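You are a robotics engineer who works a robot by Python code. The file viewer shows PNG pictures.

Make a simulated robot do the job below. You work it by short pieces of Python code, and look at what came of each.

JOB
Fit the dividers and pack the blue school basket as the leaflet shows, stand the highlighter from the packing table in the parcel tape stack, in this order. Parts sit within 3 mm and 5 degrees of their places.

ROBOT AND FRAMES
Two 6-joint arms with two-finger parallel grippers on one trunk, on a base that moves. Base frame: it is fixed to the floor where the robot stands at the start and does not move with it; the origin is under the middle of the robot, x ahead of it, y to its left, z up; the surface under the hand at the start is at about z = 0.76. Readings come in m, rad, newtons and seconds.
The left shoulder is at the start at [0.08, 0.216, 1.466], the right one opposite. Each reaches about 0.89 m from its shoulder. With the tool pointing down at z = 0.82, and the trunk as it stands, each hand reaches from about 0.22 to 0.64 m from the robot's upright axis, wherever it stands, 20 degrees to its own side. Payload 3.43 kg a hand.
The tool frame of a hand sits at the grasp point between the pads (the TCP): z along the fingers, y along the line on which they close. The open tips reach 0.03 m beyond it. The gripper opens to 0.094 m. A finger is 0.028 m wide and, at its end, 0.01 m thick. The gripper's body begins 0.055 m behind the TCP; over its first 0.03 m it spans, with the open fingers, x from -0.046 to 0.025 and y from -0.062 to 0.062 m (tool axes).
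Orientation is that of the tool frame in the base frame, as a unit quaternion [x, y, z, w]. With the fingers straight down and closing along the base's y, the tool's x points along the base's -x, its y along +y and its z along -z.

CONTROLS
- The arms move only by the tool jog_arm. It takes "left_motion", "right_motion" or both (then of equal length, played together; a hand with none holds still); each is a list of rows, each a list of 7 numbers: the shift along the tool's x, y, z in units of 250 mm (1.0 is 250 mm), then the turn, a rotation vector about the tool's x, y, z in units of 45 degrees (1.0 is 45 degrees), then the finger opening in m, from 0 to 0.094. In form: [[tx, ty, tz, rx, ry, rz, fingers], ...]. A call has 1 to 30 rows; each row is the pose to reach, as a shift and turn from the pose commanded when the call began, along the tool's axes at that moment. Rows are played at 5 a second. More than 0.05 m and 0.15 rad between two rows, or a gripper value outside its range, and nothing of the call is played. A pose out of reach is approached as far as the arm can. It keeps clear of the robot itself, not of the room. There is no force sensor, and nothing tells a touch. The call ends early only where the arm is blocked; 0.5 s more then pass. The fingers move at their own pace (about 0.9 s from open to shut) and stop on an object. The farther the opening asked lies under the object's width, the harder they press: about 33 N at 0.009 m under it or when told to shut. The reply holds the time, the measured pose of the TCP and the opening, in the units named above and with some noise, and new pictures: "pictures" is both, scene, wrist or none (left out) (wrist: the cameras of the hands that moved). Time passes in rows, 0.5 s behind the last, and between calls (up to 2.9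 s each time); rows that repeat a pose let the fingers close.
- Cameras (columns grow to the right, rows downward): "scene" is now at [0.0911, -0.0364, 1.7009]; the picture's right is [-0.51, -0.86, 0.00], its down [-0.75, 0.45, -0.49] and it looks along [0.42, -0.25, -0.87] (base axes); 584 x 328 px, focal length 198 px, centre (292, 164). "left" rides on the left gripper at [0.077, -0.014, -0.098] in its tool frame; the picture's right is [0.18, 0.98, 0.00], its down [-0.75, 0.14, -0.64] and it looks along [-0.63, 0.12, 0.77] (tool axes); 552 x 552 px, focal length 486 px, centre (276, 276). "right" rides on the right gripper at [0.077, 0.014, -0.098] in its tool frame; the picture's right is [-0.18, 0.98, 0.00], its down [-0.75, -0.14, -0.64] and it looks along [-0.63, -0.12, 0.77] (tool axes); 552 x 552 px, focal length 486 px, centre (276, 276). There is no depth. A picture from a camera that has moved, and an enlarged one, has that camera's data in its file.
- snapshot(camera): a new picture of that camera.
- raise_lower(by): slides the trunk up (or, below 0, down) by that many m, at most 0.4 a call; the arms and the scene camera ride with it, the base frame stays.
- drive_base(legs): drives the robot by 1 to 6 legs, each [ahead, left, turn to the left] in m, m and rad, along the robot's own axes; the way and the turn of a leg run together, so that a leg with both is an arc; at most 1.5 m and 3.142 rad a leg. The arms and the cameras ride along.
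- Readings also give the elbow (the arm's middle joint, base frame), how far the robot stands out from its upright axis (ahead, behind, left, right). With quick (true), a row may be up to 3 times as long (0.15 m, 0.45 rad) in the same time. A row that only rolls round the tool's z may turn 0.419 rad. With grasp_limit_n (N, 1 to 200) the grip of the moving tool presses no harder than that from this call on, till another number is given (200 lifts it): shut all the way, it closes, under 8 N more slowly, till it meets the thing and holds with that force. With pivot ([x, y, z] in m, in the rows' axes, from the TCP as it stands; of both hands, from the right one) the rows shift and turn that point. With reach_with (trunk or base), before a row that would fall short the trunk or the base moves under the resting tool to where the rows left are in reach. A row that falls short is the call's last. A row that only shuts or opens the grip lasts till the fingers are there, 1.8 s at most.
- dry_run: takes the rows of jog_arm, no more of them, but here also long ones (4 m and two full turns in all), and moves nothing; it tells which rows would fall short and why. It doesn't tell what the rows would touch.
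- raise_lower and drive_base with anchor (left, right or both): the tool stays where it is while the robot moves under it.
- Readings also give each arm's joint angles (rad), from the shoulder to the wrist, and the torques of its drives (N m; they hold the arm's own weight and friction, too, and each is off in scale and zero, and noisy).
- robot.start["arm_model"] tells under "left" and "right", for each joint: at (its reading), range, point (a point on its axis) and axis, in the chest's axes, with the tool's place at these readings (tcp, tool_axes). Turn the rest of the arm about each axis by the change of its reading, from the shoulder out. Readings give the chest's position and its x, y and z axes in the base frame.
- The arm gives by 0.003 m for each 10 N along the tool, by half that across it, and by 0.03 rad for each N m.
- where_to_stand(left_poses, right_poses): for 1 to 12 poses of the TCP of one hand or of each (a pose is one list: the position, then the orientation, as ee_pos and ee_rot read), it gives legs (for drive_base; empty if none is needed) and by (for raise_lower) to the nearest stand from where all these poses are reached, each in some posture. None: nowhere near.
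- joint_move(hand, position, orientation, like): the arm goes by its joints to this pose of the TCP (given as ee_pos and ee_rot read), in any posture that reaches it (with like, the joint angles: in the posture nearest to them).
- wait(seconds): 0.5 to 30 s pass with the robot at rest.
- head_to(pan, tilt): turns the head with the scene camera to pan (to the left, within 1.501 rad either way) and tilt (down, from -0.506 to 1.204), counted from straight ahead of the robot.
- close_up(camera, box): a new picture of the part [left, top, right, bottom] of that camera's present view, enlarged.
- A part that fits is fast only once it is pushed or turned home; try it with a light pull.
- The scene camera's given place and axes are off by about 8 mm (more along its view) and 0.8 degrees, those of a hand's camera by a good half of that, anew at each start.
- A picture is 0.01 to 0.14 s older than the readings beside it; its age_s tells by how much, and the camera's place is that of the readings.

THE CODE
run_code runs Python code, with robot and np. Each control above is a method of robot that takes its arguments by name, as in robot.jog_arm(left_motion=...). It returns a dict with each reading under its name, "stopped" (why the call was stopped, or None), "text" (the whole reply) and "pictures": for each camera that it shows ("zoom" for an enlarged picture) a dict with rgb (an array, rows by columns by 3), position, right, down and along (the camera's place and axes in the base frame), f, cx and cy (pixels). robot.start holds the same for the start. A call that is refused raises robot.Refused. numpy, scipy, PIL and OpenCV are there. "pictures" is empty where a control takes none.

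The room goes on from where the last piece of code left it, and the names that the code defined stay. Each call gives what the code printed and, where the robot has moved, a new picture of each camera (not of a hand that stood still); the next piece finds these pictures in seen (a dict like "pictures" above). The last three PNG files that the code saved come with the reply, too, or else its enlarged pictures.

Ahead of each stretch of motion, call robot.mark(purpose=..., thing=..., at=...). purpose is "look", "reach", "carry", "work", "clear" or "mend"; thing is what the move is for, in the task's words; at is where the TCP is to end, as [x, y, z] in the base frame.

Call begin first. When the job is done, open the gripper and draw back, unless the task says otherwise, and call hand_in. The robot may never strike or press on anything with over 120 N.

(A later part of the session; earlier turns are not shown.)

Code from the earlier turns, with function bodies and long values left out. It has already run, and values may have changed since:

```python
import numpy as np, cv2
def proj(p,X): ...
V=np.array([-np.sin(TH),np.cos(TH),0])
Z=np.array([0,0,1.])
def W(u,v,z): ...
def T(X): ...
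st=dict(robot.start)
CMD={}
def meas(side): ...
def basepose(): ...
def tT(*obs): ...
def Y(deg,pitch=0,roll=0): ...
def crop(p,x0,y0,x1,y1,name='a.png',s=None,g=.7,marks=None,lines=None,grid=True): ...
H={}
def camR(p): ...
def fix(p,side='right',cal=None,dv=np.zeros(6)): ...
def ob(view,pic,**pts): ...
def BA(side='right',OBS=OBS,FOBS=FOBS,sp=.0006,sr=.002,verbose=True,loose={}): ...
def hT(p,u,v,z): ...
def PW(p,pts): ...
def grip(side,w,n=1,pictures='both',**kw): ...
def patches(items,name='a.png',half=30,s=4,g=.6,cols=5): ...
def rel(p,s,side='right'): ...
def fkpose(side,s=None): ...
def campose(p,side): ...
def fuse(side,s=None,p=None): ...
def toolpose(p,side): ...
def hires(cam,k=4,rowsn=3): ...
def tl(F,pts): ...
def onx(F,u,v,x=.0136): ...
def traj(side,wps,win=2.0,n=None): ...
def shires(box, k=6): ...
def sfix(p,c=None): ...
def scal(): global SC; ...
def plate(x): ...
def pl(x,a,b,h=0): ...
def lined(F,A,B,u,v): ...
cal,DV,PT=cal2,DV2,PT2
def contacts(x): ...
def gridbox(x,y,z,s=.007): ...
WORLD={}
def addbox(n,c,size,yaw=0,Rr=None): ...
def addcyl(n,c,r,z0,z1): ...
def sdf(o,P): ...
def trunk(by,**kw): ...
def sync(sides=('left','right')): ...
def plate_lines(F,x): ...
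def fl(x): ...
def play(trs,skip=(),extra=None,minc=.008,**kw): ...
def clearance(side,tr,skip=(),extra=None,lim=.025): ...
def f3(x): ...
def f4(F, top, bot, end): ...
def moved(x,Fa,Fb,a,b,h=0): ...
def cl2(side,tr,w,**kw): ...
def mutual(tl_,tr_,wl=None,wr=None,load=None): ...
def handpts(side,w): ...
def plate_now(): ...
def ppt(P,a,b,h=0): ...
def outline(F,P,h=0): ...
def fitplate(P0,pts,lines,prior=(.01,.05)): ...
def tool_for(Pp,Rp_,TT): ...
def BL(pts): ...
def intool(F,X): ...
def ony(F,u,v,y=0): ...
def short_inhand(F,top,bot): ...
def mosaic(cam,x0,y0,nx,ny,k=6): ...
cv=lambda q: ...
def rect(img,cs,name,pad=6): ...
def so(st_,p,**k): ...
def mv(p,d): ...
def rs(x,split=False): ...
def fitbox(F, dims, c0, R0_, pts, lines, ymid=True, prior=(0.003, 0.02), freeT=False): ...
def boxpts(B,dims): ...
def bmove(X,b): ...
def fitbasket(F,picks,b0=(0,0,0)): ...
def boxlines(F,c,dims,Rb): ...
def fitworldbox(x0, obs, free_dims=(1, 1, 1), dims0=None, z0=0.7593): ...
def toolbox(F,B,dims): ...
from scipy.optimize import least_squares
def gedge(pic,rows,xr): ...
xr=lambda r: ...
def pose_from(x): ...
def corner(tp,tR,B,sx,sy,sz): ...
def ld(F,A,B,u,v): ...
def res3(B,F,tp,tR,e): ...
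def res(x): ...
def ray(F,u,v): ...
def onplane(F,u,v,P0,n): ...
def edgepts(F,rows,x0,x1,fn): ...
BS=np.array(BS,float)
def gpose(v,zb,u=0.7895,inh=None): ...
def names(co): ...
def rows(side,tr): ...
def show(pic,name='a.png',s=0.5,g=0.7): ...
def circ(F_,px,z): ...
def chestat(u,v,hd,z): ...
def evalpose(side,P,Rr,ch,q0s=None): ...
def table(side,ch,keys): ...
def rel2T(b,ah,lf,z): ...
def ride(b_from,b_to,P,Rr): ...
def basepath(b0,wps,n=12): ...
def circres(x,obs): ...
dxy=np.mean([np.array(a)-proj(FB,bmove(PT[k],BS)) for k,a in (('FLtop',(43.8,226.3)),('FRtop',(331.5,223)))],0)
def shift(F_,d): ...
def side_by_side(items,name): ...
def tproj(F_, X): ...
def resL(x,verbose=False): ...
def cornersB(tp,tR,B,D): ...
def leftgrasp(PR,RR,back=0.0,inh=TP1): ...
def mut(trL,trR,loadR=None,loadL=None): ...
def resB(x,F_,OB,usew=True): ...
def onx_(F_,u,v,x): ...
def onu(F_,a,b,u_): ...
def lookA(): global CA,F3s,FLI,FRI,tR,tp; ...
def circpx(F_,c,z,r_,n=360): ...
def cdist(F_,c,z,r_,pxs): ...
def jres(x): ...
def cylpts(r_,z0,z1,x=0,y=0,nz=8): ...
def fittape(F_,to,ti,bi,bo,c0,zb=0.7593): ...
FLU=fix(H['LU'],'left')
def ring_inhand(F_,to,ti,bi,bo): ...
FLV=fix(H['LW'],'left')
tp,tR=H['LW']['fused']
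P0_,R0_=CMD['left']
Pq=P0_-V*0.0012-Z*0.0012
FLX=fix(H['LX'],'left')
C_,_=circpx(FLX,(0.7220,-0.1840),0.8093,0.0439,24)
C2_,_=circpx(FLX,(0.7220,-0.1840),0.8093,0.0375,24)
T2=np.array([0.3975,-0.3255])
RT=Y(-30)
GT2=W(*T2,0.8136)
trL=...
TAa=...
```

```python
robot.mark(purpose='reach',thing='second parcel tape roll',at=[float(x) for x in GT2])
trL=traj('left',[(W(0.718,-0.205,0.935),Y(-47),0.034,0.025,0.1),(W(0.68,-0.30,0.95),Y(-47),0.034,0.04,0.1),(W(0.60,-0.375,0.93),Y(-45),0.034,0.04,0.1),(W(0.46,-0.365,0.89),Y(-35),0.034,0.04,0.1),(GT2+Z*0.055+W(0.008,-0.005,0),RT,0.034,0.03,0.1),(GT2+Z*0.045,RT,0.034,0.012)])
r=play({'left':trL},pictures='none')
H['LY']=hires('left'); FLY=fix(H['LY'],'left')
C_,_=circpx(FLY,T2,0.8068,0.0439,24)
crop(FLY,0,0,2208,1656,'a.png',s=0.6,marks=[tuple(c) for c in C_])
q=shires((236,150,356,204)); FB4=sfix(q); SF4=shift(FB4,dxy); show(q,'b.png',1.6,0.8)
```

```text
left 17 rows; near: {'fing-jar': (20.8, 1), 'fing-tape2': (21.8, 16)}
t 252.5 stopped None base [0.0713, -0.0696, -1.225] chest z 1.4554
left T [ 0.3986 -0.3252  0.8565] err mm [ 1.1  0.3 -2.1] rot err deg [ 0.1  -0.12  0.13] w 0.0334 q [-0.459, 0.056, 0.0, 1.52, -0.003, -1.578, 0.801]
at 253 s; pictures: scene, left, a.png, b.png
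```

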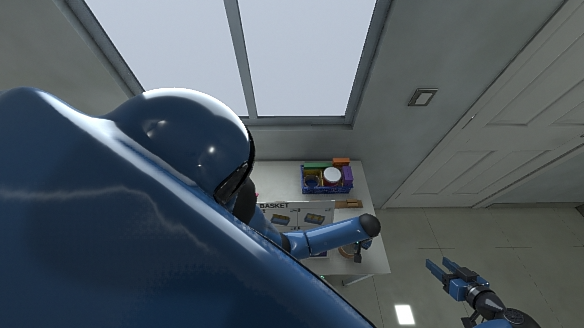

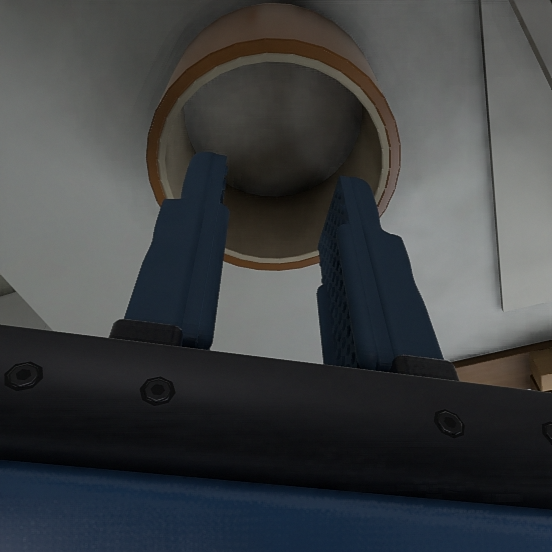

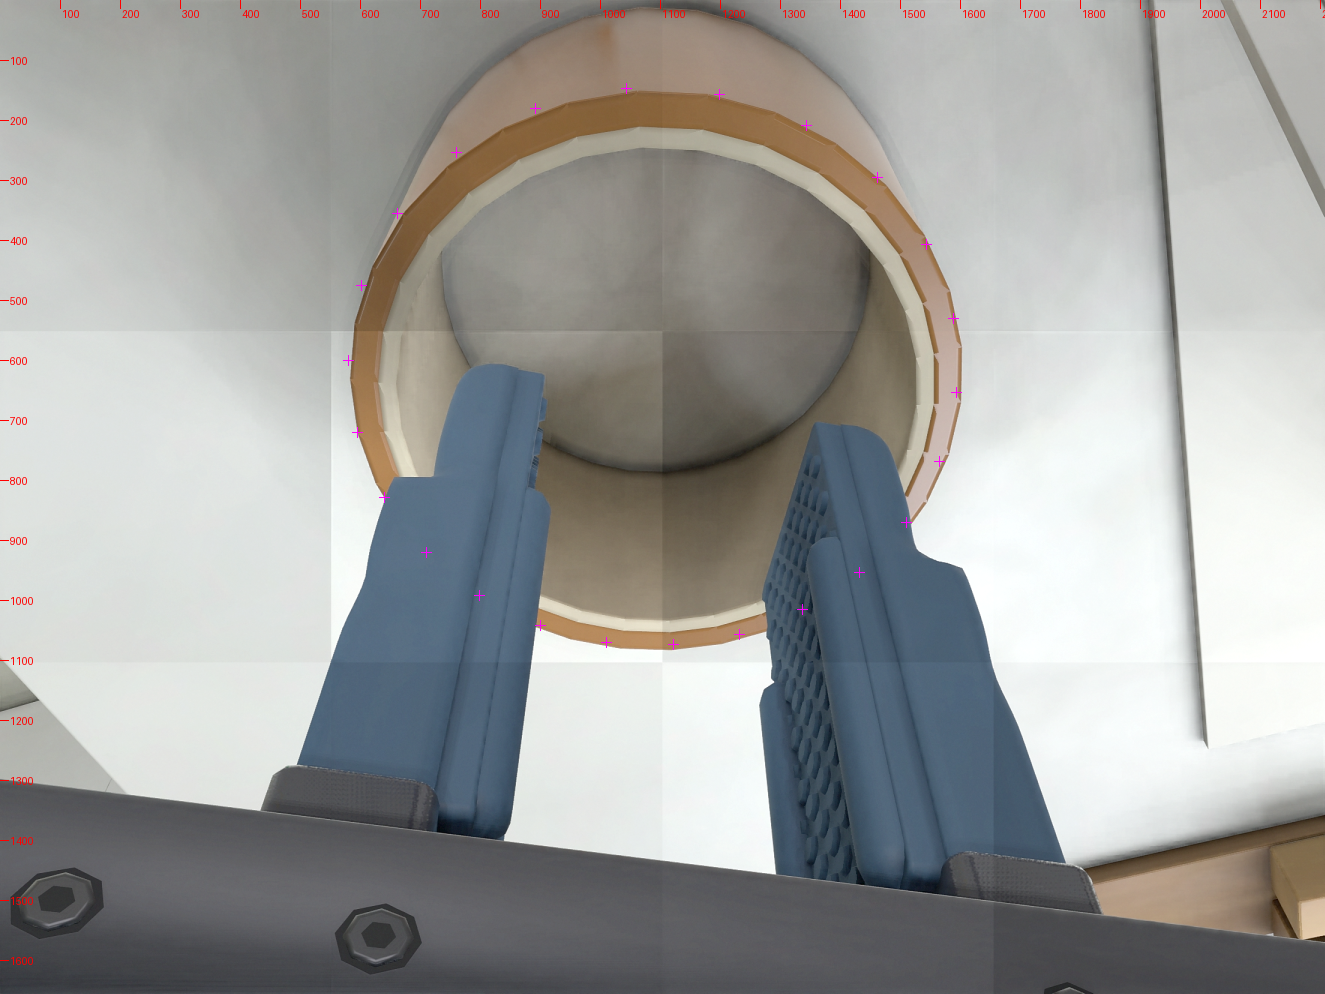

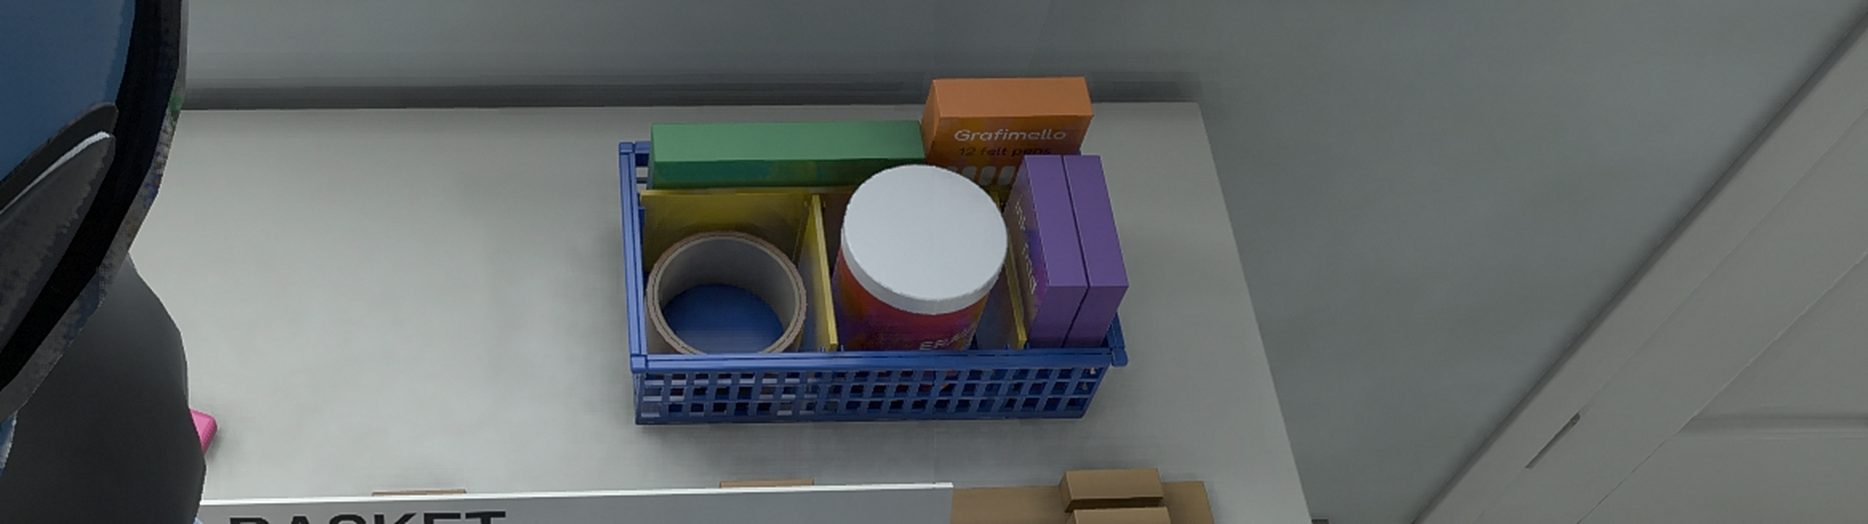

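```python
TA2=fittape(FLY,[(585,625),(1090,152),(1603,625),(1095,1081)],[(663,625),(1090,246),(1528,625),(1095,1031)],[(736,440),(1095,787),(1452,440)],[(1090,10),(800,140),(1380,128)],T2)
tp,tR=H['LY']['fused']
P0_,R0_=CMD['left']; tgt=W(TA2[0],TA2[1],TA2[2]+0.0068); P1_=P0_+(tgt-tp)
trL=traj('left',[(P0_+(P1_-P0_)*np.array([1,1,0.4]),R0_,0.034,0.012),(P1_,R0_,0.034,0.012)],win=1.0)
r=play({'left':trL},skip=('tape2',),pictures='none')
tp,tR=fuse('left',st,None) if False else meas('left')
print('tape top in tool',tR.inv().apply(W(*TA2[:3])-tp).round(4))
r=play({'left':[(P1_,R0_,0.060)]},skip=('tape2',),pictures='none')
WORLD.pop('tape2')
robot.mark(purpose='carry',thing='second parcel tape roll onto the first',at=[float(x) for x in W(0.723,-0.184,0.864)])
assert 0.050<st['left_width']<0.056
r=play({'left':traj('left',[(P1_+Z*0.02,R0_,0.060,0.007)],win=1.0)},pictures='none')
H['LZ']=hires('left'); FLZ=fix(H['LZ'],'left')
side_by_side([(FLU,(400,0,1850,1450),0.55),(FLZ,(400,0,1850,1450),0.55)],'a.png')
```

```text
[ 0.3983 -0.3252  0.8067  0.044   0.0377] [ 0.2  0.1  0.  -0.  -0.1 -0.2  0.  -0.1  0.3 -0.1  0.1  0.5 -0.5 -0.2]
left 5 rows; near: {'body-leaflet': (20.3, 4)}
t 253.8 stopped None base [0.0713, -0.0696, -1.225] chest z 1.4554
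left T [ 0.3983 -0.326   0.8136] err mm [ 1.3 -0.2 -2.6] rot err deg [ 0.23 -0.02  0.13] w 0.0334 q [-0.463, 0.08, 0.0, 1.354, -0.003, -1.438, 0.805]
tape top in tool [0.0003 0.0006 0.0069]
left 1 rows; near: {'body-leaflet': (20.3, 0)}
t 259.0 stopped None base [0.0713, -0.0696, -1.225] chest z 1.4554
left T [ 0.3985 -0.3254  0.8136] err mm [ 1.5  0.4 -2.6] rot err deg [ 0.1  -0.12  0.13] w 0.0534 q [-0.461, 0.079, 0.0, 1.358, -0.003, -1.438, 0.805]
left 4 rows; near: {'body-leaflet': (21.0, 0)}
t 260.5 stopped None base [0.0713, -0.0696, -1.225] chest z 1.4554
left T [ 0.3982 -0.3256  0.8342] err mm [ 1.3  0.2 -2. ] rot err deg [ 0.11 -0.01  0.13] w 0.0534 q [-0.463, 0.068, 0.0, 1.435, -0.003, -1.504, 0.806]
at 262 s; pictures: scene, left, a.png
```

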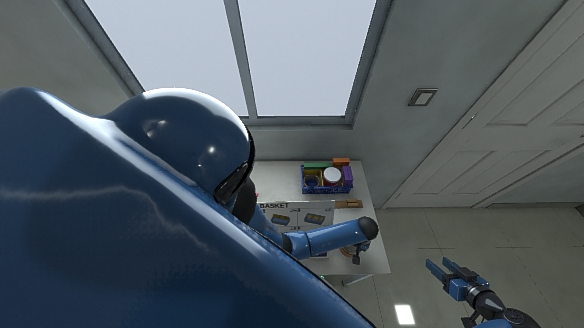

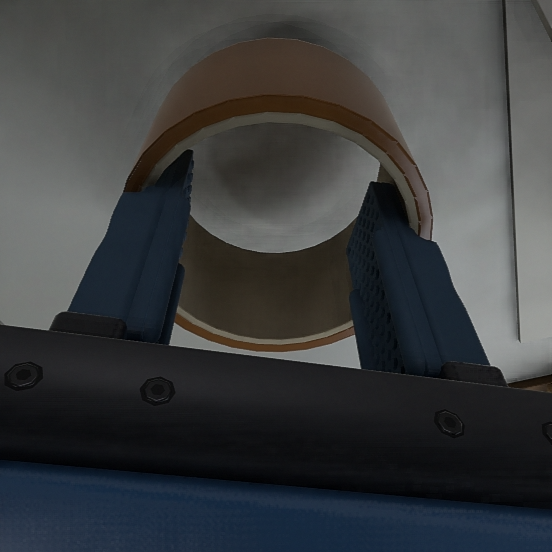

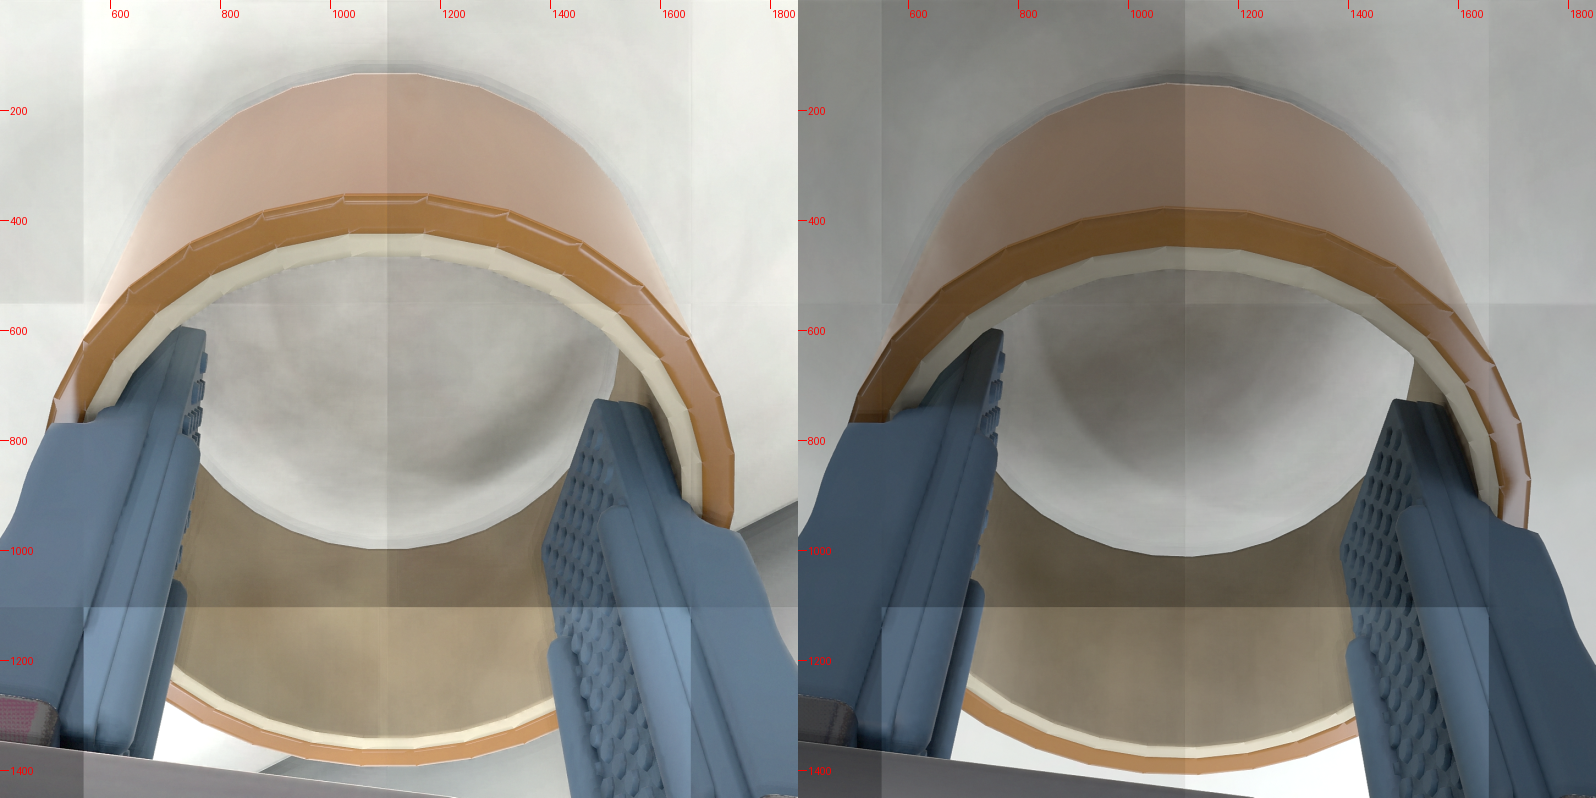

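```python
RT2=ring_inhand(FLZ,[(1100,375),(1731,890),(1100,1407),(497,760)],[(1100,489),(1637,895),(1100,1357)],[(1105,1011),(1521,680),(800,893)],[(1100,151),(757,280),(1476,305)])
LT2=cylpts(0.0439,RT2[2],RT2[2]+0.0475)
P0_,R0_=CMD['left']; RT_=Y(-40)
PT2=W(0.7230,-0.1842,0.8093+0.0475+RT2[2])-RT_.apply([RT2[3],RT2[4],0]); HT2=PT2+Z*0.045
trL=traj('left',[(W(0.43,-0.355,0.885),Y(-33),0.06,0.028),(W(0.58,-0.38,0.955),Y(-40),0.06,0.04),(W(0.68,-0.30,0.965),RT_,0.06,0.04),(W(0.715,-0.19,0.955),RT_,0.06,0.03),(HT2+Z*0.012,RT_,0.06,0.018),(HT2,RT_,0.06,0.008)])
r=play({'left':trL},extra=LT2)
H['M1']=hires('left'); FM1=fix(H['M1'],'left'); tp,tR=H['M1']['fused']
print('bottom',T(tp+tR.apply([RT2[3],RT2[4],RT2[2]+0.0475])))
C_,_=circpx(FM1,TAa[:2],0.8093,0.0443,24); C2_,_=circpx(FM1,TAa[:2],0.8093,0.0379,24)
crop(FM1,0,0,2208,1656,'a.png',s=0.6,marks=[tuple(c) for c in np.r_[C_,C2_]]+[tuple(proj(FM1,bmove(PT[k],BS))) for k in PT if k[0] in 'rF'])
```

```text
[-0.0006  0.0002  0.0061 -0.0003  0.0002] [-2.6  1.4  0.4  1.1  2.  -0.3 -0.6 -0.4 -0.6 -0.6  0.5 -0.8 -0.5]
left 20 rows; near: {'load-green': (9.8, 18), 'load-jar': (11.3, 16), 'load-long': (12.8, 19), 'load-shortB': (13.2, 19), 'fing-jar': (18.5, 19), 'load-bfront': (20.2, 19), 'load-bL': (20.2, 19), 'fing-green': (20.4, 19), 'load-purpleA': (21.3, 9), 'load-purpleB': (22.1, 9)}
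t 268.1 stopped None base [0.0713, -0.0696, -1.225] chest z 1.4554
left T [ 0.7244 -0.183   0.9069] err mm [ 1.8  1.2 -1. ] rot err deg [0.02 0.11 0.38] w 0.0534 q [0.379, 0.333, 0.0, 1.307, -0.002, -1.641, -0.204]
bottom [ 0.7248 -0.1827  0.8518]
at 270 s; pictures: scene, left, a.png
```

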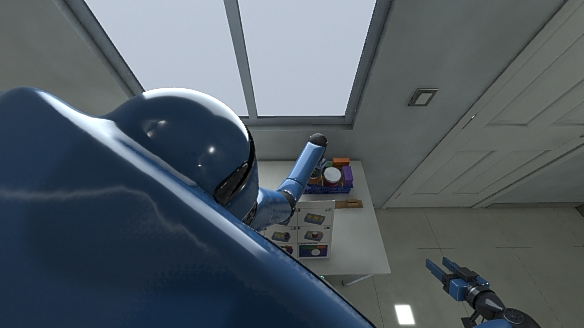

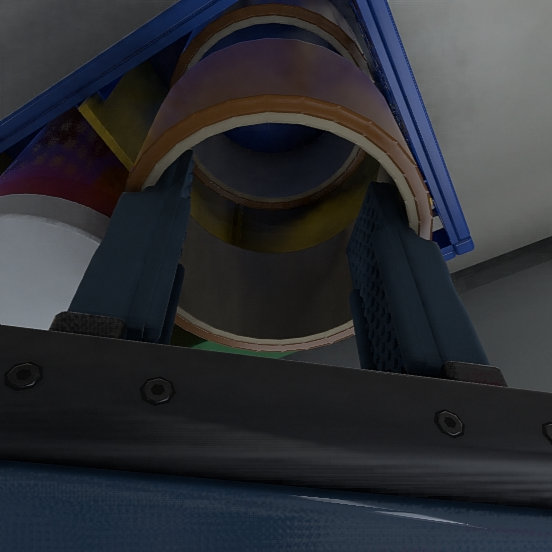

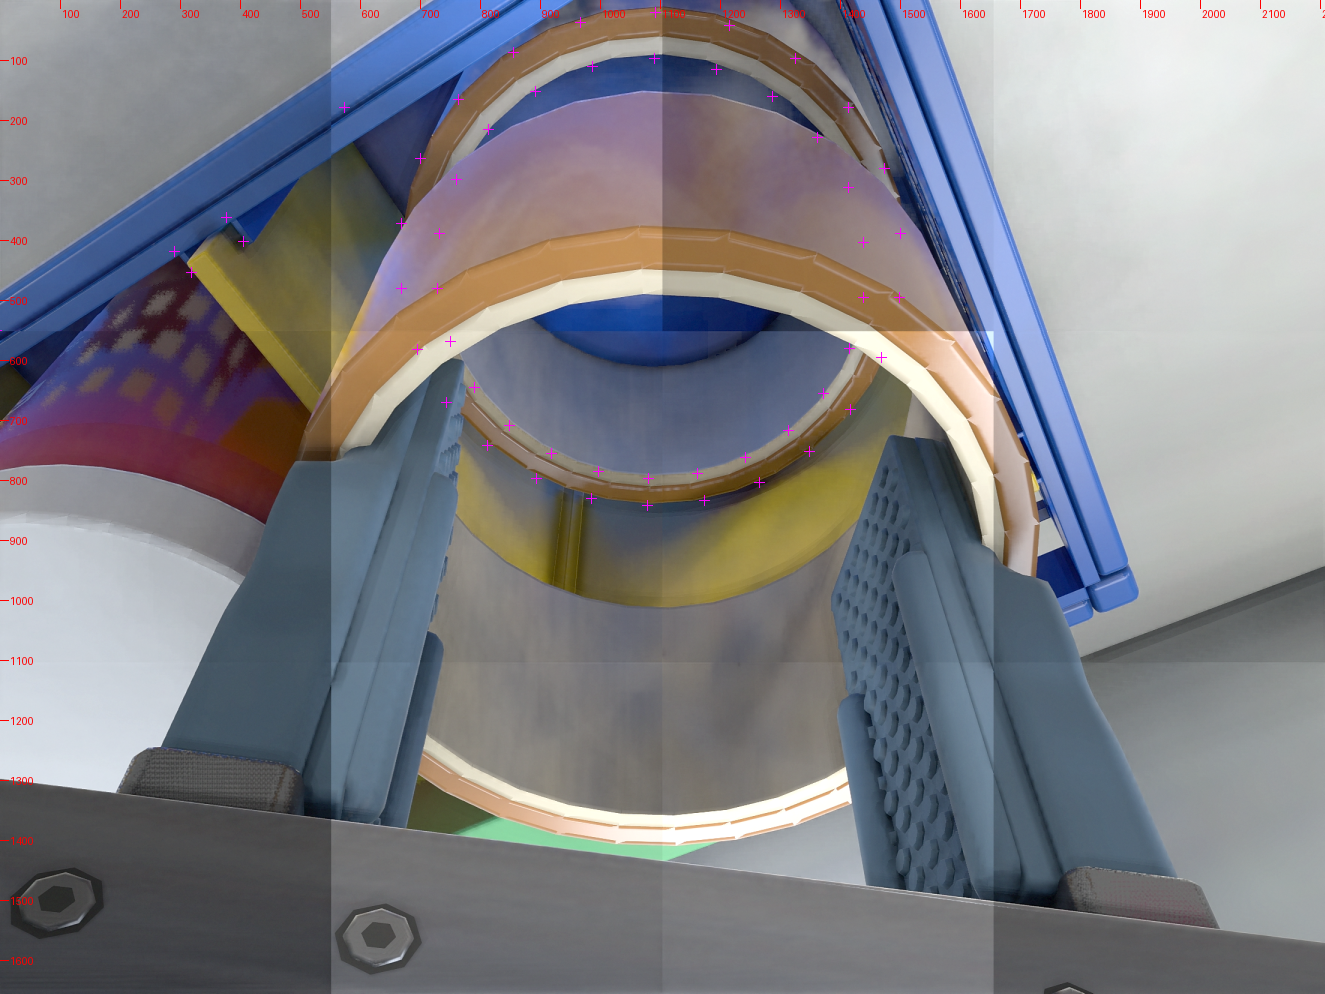

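```python
P0_,R0_=CMD['left']; d_=W(-0.002,-0.0009,0); P1_=P0_+d_-Z*0.0415
trL=traj('left',[(P0_+d_-Z*0.006,R0_,0.06,0.004),(P1_+Z*0.008,R0_,0.06,0.012),(P1_,R0_,0.06,0.004)],win=1.0)
r=play({'left':trL},minc=0.002,pictures='none')
H['M2']=hires('left'); FM1=fix(H['M2'],'left'); tp,tR=H['M2']['fused']
print('bottom',T(tp+tR.apply([RT2[3],RT2[4],RT2[2]+0.0475])),st['left_joint torques'])
C_,_=circpx(FM1,TAa[:2],0.8093,0.0443,24); C2_,_=circpx(FM1,TAa[:2],0.7618,0.0379,24)
crop(FM1,0,0,2208,1656,'a.png',s=0.6,marks=[tuple(c) for c in np.r_[C_,C2_]]+[tuple(proj(FM1,bmove(PT[k],BS))) for k in PT if k[0] in 'rF'])
```

```text
left 7 rows; near: {'fing-shortB': (7.6, 5), 'fing-bL': (8.9, 6), 'fing-bfront': (9.2, 6), 'fing-long': (12.9, 5), 'fing-jar': (15.4, 4), 'fing-green': (15.8, 5)}
t 273.3 stopped None base [0.0713, -0.0696, -1.225] chest z 1.4554
left T [ 0.722  -0.1853  0.8652] err mm [ 1.4 -0.3 -1.2] rot err deg [0.   0.   0.38] w 0.0534 q [0.372, 0.344, 0.0, 1.162, -0.002, -1.508, -0.199]
bottom [ 0.7227 -0.1849  0.8108] [-0.58, 14.83, 0.45, 8.06, 0.01, -0.09, 0.1]
at 275 s; pictures: scene, left, a.png
```

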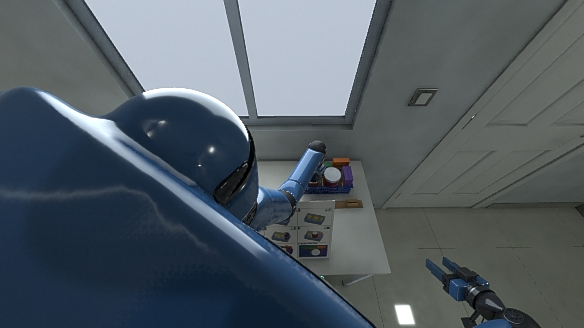

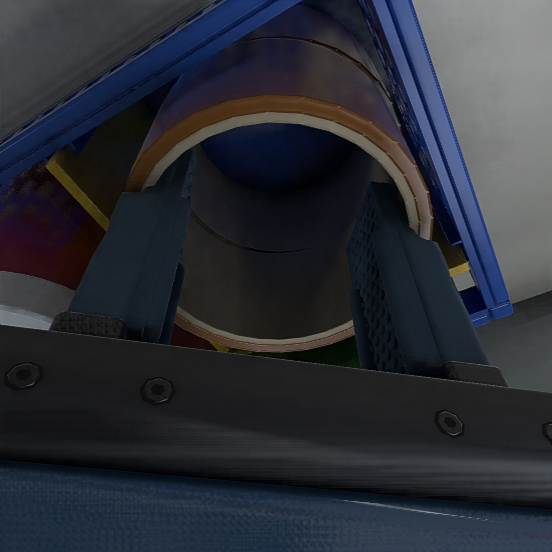

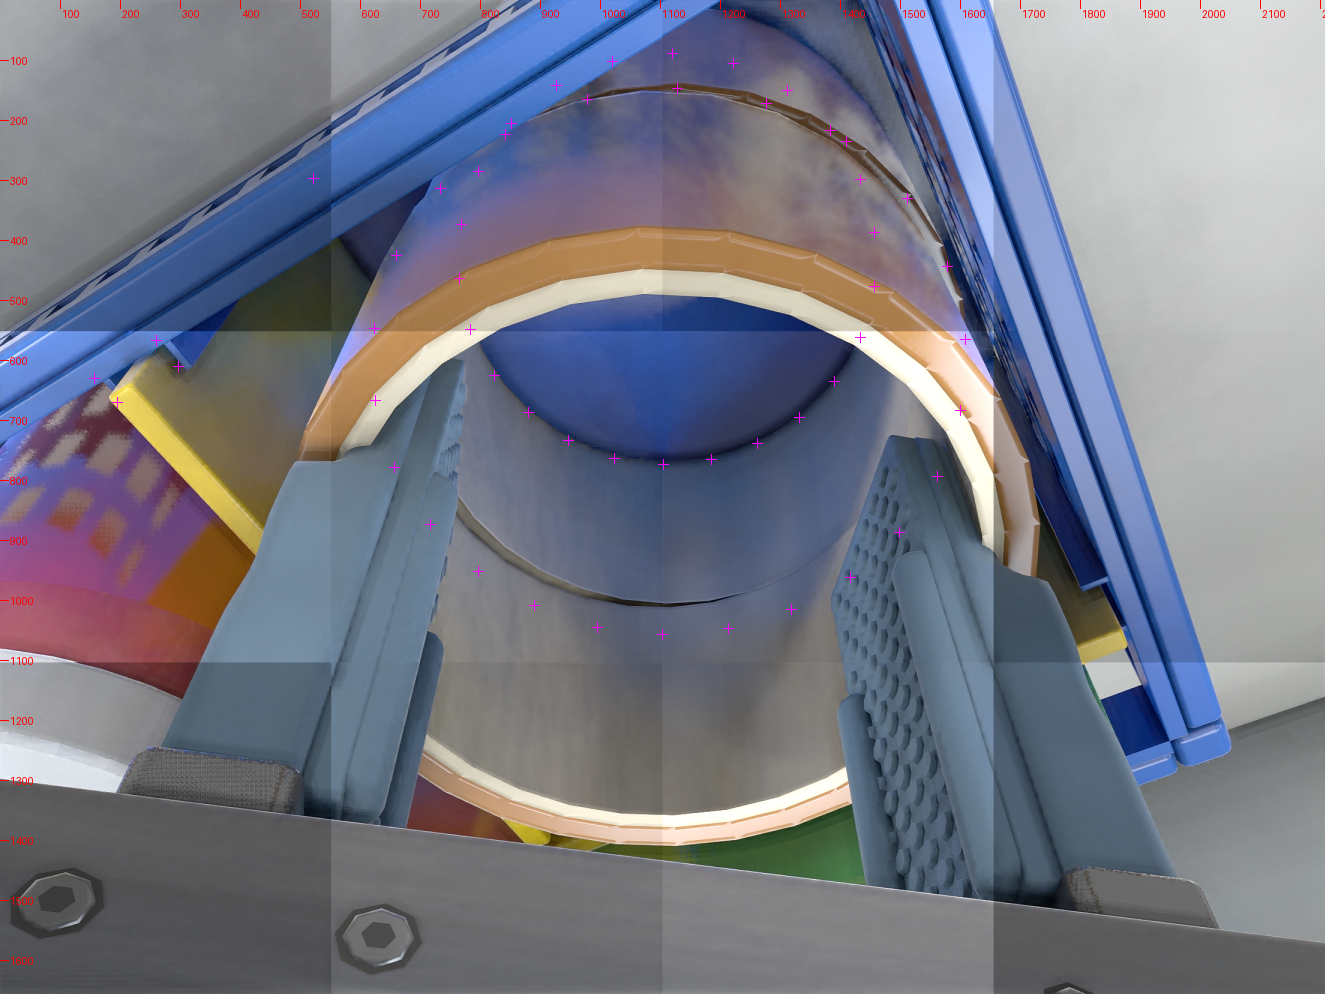

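```python
P0_,R0_=CMD['left']; d_=W(0.0003,0.0012,0); Pq=P0_+d_-Z*0.0017
r=play({'left':[(P0_+d_,R0_,0.06),(Pq,R0_,0.06),(Pq,R0_,0.06)]},minc=0.001,pictures='none')
H['M3']=hires('left'); FM3=fix(H['M3'],'left'); tp,tR=H['M3']['fused']
print('bottom',T(tp+tR.apply([RT2[3],RT2[4],RT2[2]+0.0475])),st['left_joint torques'])
crop(FM3,0,0,2208,1656,'a.png',s=0.6,marks=[tuple(proj(FM3,bmove(PT[k],BS))) for k in PT if k[0] in 'rF'])
```

```text
left 3 rows; near: {'fing-bL': (7.5, 1), 'fing-shortB': (8.8, 0), 'fing-bfront': (9.3, 1), 'fing-long': (12.6, 0), 'fing-green': (15.5, 0), 'fing-jar': (16.4, 0)}
t 277.8 stopped None base [0.0713, -0.0696, -1.225] chest z 1.4554
left T [ 0.7204 -0.1846  0.8647] err mm [-0.6 -0.8 -0. ] rot err deg [ 0.21 -0.15 -0.03] w 0.0534 q [0.374, 0.34, 0.0, 1.164, -0.003, -1.504, -0.208]
bottom [ 0.7221 -0.184   0.8104] [-1.06, 13.59, 0.45, 7.86, -0.01, -0.05, 0.08]
at 279 s; pictures: scene, a.png
```

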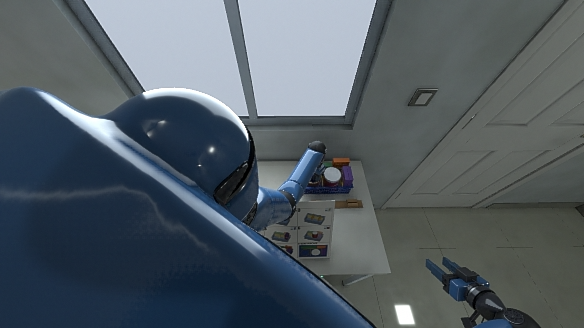

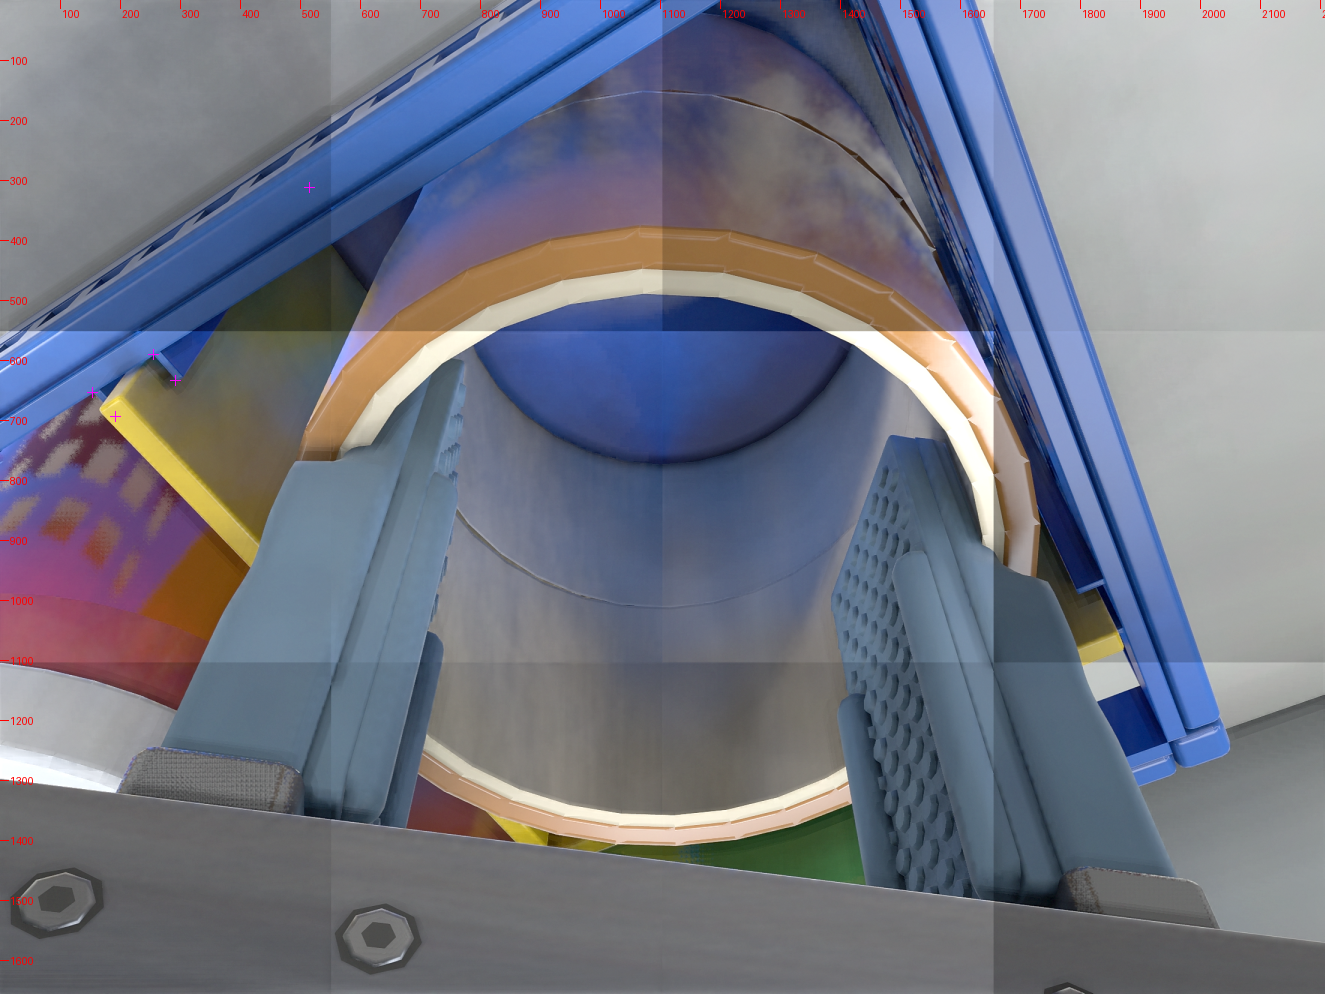

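```python
P0_,R0_=CMD['left']
robot.mark(purpose='clear',thing='second parcel tape roll',at=[float(x) for x in P0_+Z*0.05])
r=play({'left':[(P0_,R0_,0.04)]},minc=0.001,pictures='none')
r=play({'left':traj('left',[(P0_+Z*0.05,R0_,0.04,0.014)])},minc=0.001,pictures='none')
H['M4']=hires('left'); FM4=fix(H['M4'],'left')
C_,_=circpx(FM4,(0.7222,-0.184),0.8568,0.0441,24); C2_,_=circpx(FM4,(0.7222,-0.184),0.8568,0.0377,24)
crop(FM4,0,0,2208,1656,'a.png',s=0.6,marks=[tuple(c) for c in np.r_[C_,C2_]]+[tuple(proj(FM4,bmove(PT[k],BS))) for k in PT if k[0] in 'rF'])
WORLD.pop('tapeA'); addcyl('stack',(0.7222,-0.184),0.0442,0.7618,0.8568)
hd_=np.radians(70.5); ah=W(np.cos(hd_),np.sin(hd_),0); CAP=W(0.7005,0.2058,0.7593)
def pickpose(L_,s0=None):
    Lr=np.radians(L_); s0=s0 or 0.0135*np.cos(Lr)+0.013*np.tan(Lr)-0.001
    R_=Y(70.5,-L_); tip=CAP-ah*s0+Z*(0.002+0.0135*np.sin(Lr))
    return tip-R_.apply([0,0,0.0298]),R_
b0=basepose()
for std in [b0,(b0[0],b0[1],-35),(b0[0],b0[1],-20),(0.07,0.026,-35),(0.07,0.026,-50)]:
    for L_ in (25,35,45):
        s=''
        for z in (1.455,1.43,1.41,1.39,1.37,1.35):
            q_,e,mg,cl,_=evalpose('left',*pickpose(L_),chestat(*std,z))
            s+=' | %.2f '%z+('el %.2f wr %.2f cl %.3f'%(q_[3],q_[5],cl) if e<0.001 else '  -- %3.0f mm           '%(e*1000))
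        print(np.round(std,2),L_,s)
```

```text
left 1 rows; near: {'fing-bL': (15.2, 0), 'fing-bfront': (15.7, 0), 'fing-shortB': (16.5, 0), 'fing-long': (19.0, 0), 'fing-green': (21.9, 0), 'fing-jar': (22.1, 0)}
t 280.1 stopped None base [0.0713, -0.0696, -1.225] chest z 1.4554
left T [ 0.7205 -0.1842  0.8636] err mm [-0.4 -0.4 -1.1] rot err deg [ 0.21 -0.15 -0.13] w 0.0399 q [0.374, 0.342, 0.0, 1.161, -0.003, -1.503, -0.208]
left 6 rows; near: {'fing-bL': (15.6, 0), 'fing-bfront': (16.1, 0), 'fing-shortB': (16.5, 0), 'fing-long': (19.0, 0), 'fing-green': (21.9, 0), 'fing-jar': (22.1, 0)}
t 281.6 stopped None base [0.0713, -0.0696, -1.225] chest z 1.4554
left T [ 0.7211 -0.1844  0.9143] err mm [ 0.1 -0.6 -0.4] rot err deg [ 0.21 -0.15 -0.13] w 0.0399 q [0.374, 0.325, 0.0, 1.346, -0.003, -1.669, -0.208]
[  0.09  -0.04 -49.65] 25  | 1.46 el 0.43 wr -1.38 cl 0.115 | 1.43 el 0.72 wr -1.55 cl 0.075 | 1.41 el 0.86 wr -1.64 cl 0.052 | 1.39 el 0.97 wr -1.72 cl 0.031 | 1.37 el 1.07 wr -1.80 cl 0.012 | 1.35 el 1.15 wr -1.86 cl 0.006
[  0.09  -0.04 -49.65] 35  | 1.46   --  23 mm            | 1.43   --   9 mm            | 1.41 el 0.40 wr -1.57 cl 0.105 | 1.39 el 0.65 wr -1.71 cl 0.065 | 1.37 el 0.80 wr -1.81 cl 0.037 | 1.35 el 0.91 wr -1.89 cl 0.014
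[  0.09  -0.04 -49.65] 45  | 1.46   --  51 mm            | 1.43   --  37 mm            | 1.41   --  25 mm            | 1.39   --  15 mm            | 1.37   --   4 mm            | 1.35 el 0.51 wr -1.84 cl 0.062
[  0.09  -0.04 -35.  ] 25  | 1.46 el 0.42 wr -1.34 cl 0.116 | 1.43 el 0.71 wr -1.51 cl 0.074 | 1.41 el 0.85 wr -1.61 cl 0.051 | 1.39 el 0.97 wr -1.69 cl 0.031 | 1.37 el 1.06 wr -1.76 cl 0.014 | 1.35 el 1.15 wr -1.83 cl 0.010
[  0.09  -0.04 -35.  ] 35  | 1.46   --  22 mm            | 1.43   --   8 mm            | 1.41 el 0.44 wr -1.55 cl 0.102 | 1.39 el 0.67 wr -1.68 cl 0.065 | 1.37 el 0.81 wr -1.77 cl 0.040 | 1.35 el 0.93 wr -1.85 cl 0.024
[  0.09  -0.04 -35.  ] 45  | 1.46   --  49 mm            | 1.43   --  34 mm            | 1.41   --  23 mm            | 1.39   --  12 mm            | 1.37   --   2 mm            | 1.35 el 0.57 wr -1.82 cl 0.062
[  0.09  -0.04 -20.  ] 25  | 1.46   --  11 mm            | 1.43 el 0.43 wr -1.36 cl 0.108 | 1.41 el 0.66 wr -1.50 cl 0.077 | 1.39 el 0.81 wr -1.59 cl 0.057 | 1.37 el 0.92 wr -1.67 cl 0.043 | 1.35 el 1.02 wr -1.74 cl 0.037
[  0.09  -0.04 -20.  ] 35  | 1.46   --  34 mm            | 1.43   --  20 mm            | 1.41   --   9 mm            | 1.39 el 0.37 wr -1.51 cl 0.109 | 1.37 el 0.63 wr -1.66 cl 0.074 | 1.35 el 0.78 wr -1.75 cl 0.057
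[  0.09  -0.04 -20.  ] 45  | 1.46   --  59 mm            | 1.43   --  45 mm            | 1.41   --  34 mm            | 1.39   --  23 mm            | 1.37   --  13 mm            | 1.35   --   3 mm           
[  0.07   0.03 -35.  ] 25  | 1.46 el 0.45 wr -1.31 cl 0.118 | 1.43 el 0.72 wr -1.47 cl 0.083 | 1.41 el 0.86 wr -1.57 cl 0.065 | 1.39 el 0.98 wr -1.64 cl 0.052 | 1.37 el 1.07 wr -1.71 cl 0.045 | 1.35 el 1.15 wr -1.78 cl 0.043
[  0.07   0.03 -35.  ] 35  | 1.46   --  19 mm            | 1.43   --   4 mm            | 1.41 el 0.53 wr -1.53 cl 0.103 | 1.39 el 0.72 wr -1.65 cl 0.079 | 1.37 el 0.85 wr -1.73 cl 0.064 | 1.35 el 0.96 wr -1.80 cl 0.058
[  0.07   0.03 -35.  ] 45  | 1.46   --  44 mm            | 1.43   --  29 mm            | 1.41   --  18 mm            | 1.39   --   7 mm            | 1.37 el 0.45 wr -1.67 cl 0.104 | 1.35 el 0.67 wr -1.79 cl 0.078
[  0.07   0.03 -50.  ] 25  | 1.46 el 0.58 wr -1.40 cl 0.100 | 1.43 el 0.80 wr -1.54 cl 0.066 | 1.41 el 0.92 wr -1.63 cl 0.045 | 1.39 el 1.03 wr -1.70 cl 0.027 | 1.37 el 1.12 wr -1.77 cl 0.015 | 1.35 el 1.20 wr -1.84 cl 0.012
[  0.07   0.03 -50.  ] 35  | 1.46   --  15 mm            | 1.43 el 0.22 wr -1.40 cl 0.139 | 1.41 el 0.60 wr -1.61 cl 0.084 | 1.39 el 0.77 wr -1.71 cl 0.056 | 1.37 el 0.89 wr -1.80 cl 0.036 | 1.35 el 1.00 wr -1.87 cl 0.026
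[  0.07   0.03 -50.  ] 45  | 1.46   --  42 mm            | 1.43   --  27 mm            | 1.41   --  16 mm            | 1.39   --   5 mm            | 1.37 el 0.51 wr -1.75 cl 0.082 | 1.35 el 0.70 wr -1.86 cl 0.050
at 282 s; pictures: scene, left, a.png
```

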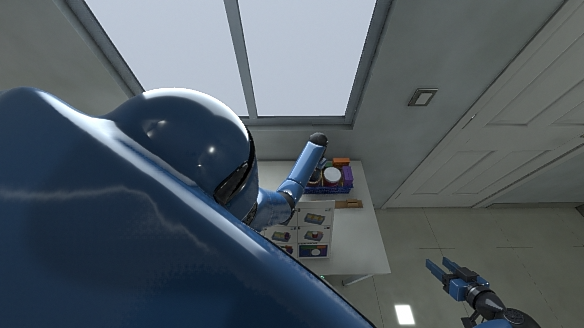

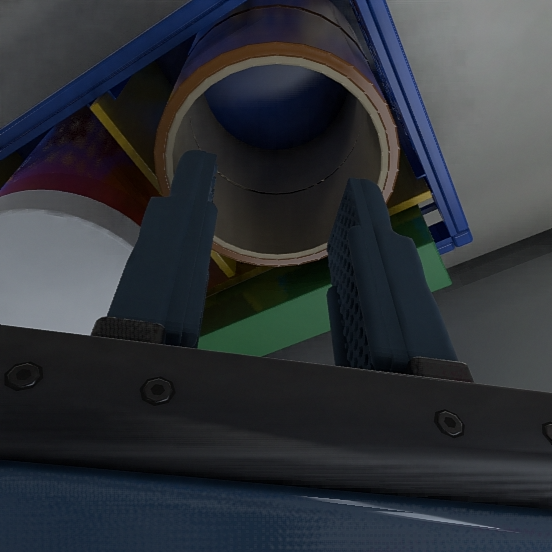

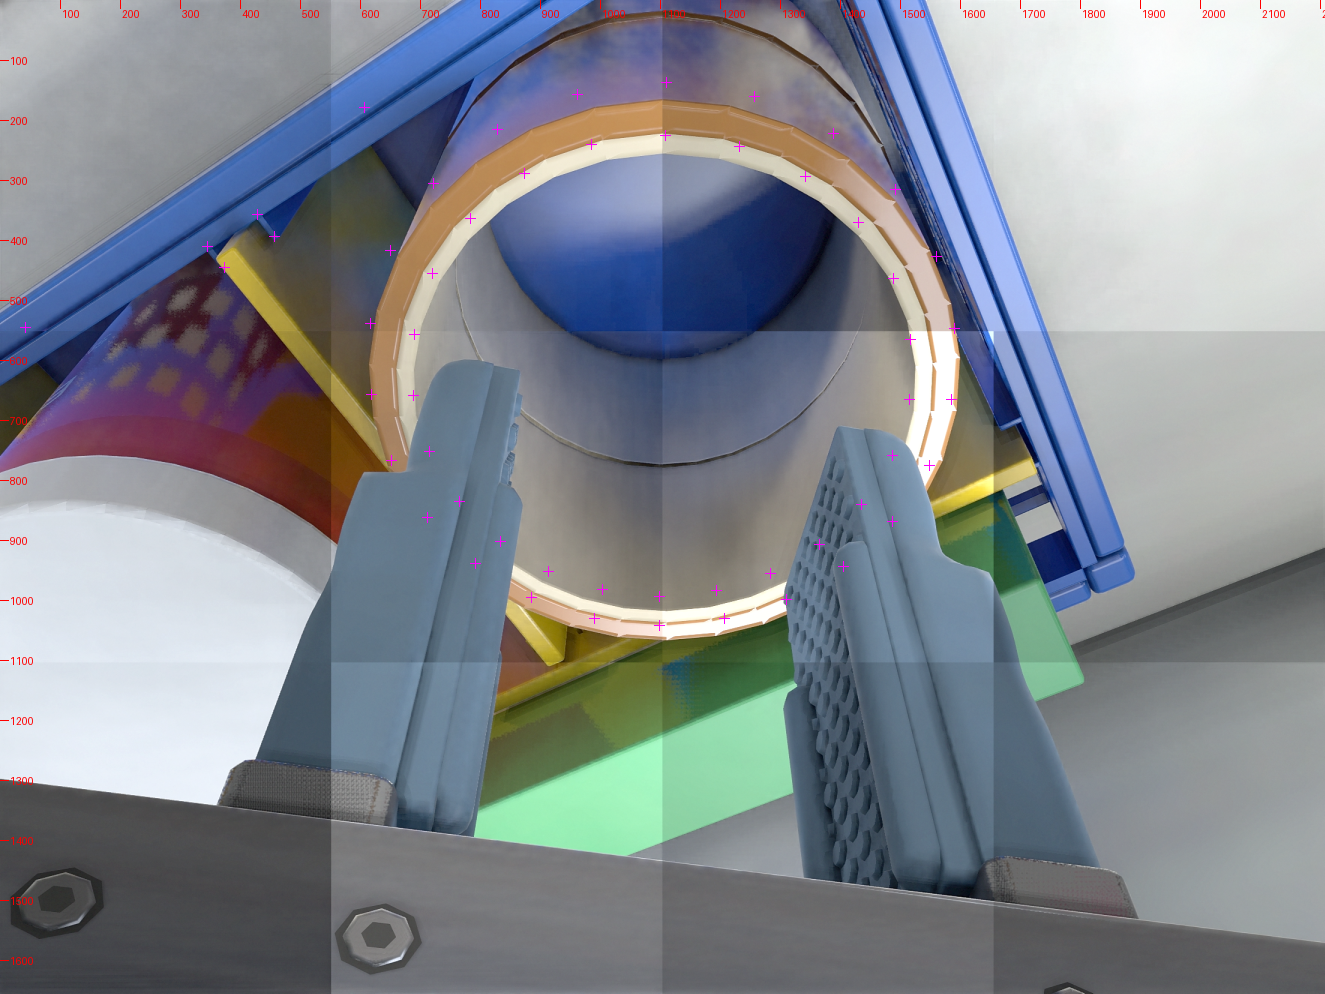

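```python
crop(FM4,600,0,1650,700,'a.png',s=1.5,g=0.6)
crop(FM4,600,400,1650,1100,'b.png',s=1.5,g=0.6)
def rsU(x):
    return np.r_[cdist(FM4,x[:2],x[2],x[3],np.array([(617,610),(1105,167),(1598,610),(1105,1065)],float)),cdist(FM4,x[:2],x[2],x[4],np.array([(692,610),(1105,256),(1527,610),(1105,1015)],float)),
                 cdist(FM4,x[:2],x[2]-0.0475,x[4],np.array([(1105,777),(759,470),(900,715)],float)),cdist(FM4,x[:2],x[2]-0.0475,x[3],np.array([(1105,30),(1400,152)],float))]
s_=least_squares(rsU,[0.722,-0.184,0.8568,0.044,0.0377],x_scale=0.001,diff_step=1e-4); print('upper',s_.x.round(4),s_.fun.round(1)); TUp=s_.x
def rsD(x): return np.r_[cdist(FM4,x[:2],0.7618,TUp[4],np.array([(1105,598),(817,380),(1392,380),(950,553),(1270,545)],float)),cdist(FM4,x[:2],0.8093,TUp[3],np.array([(1105,20),(850,108),(1400,143)],float))]
s_=least_squares(rsD,[0.722,-0.184],x_scale=0.001,diff_step=1e-4); print('lower',s_.x.round(4),s_.fun.round(1))
print('front',hT(FM4,990,0,0.8338).round(4),hT(FM4,433,358,0.8338).round(4),'left',hT(FM4,1412,0,0.8338).round(4),hT(FM4,1700,700,0.8338).round(4))
print('shortB',hT(FM4,383,412,0.8415).round(4),hT(FM4,942,1092,0.8415).round(4),'long',hT(FM4,1722,762,0.8415).round(4),hT(FM4,835,1160,0.8415).round(4))
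```

```text
upper [ 0.7234 -0.1842  0.8596  0.0438  0.0375] [ 0.  -0.  -0.   0.  -0.1 -0.1  0.2 -0.2 -0.2  0.2  0.2 -0.1  0.1]
lower [ 0.7234 -0.184 ] [0.3 0.9 1.  0.3 0.3 0.2 0.5 0.3]
front [ 0.6747 -0.1681  0.8338] [ 0.6744 -0.2291  0.8338] left [ 0.6921 -0.1372  0.8338] [ 0.7674 -0.1368  0.8338]
shortB [ 0.6749 -0.2329  0.8415] [ 0.7683 -0.2317  0.8415] long [ 0.7706 -0.1374  0.8415] [ 0.771  -0.2488  0.8415]
at 282 s; pictures: a.png, b.png
```

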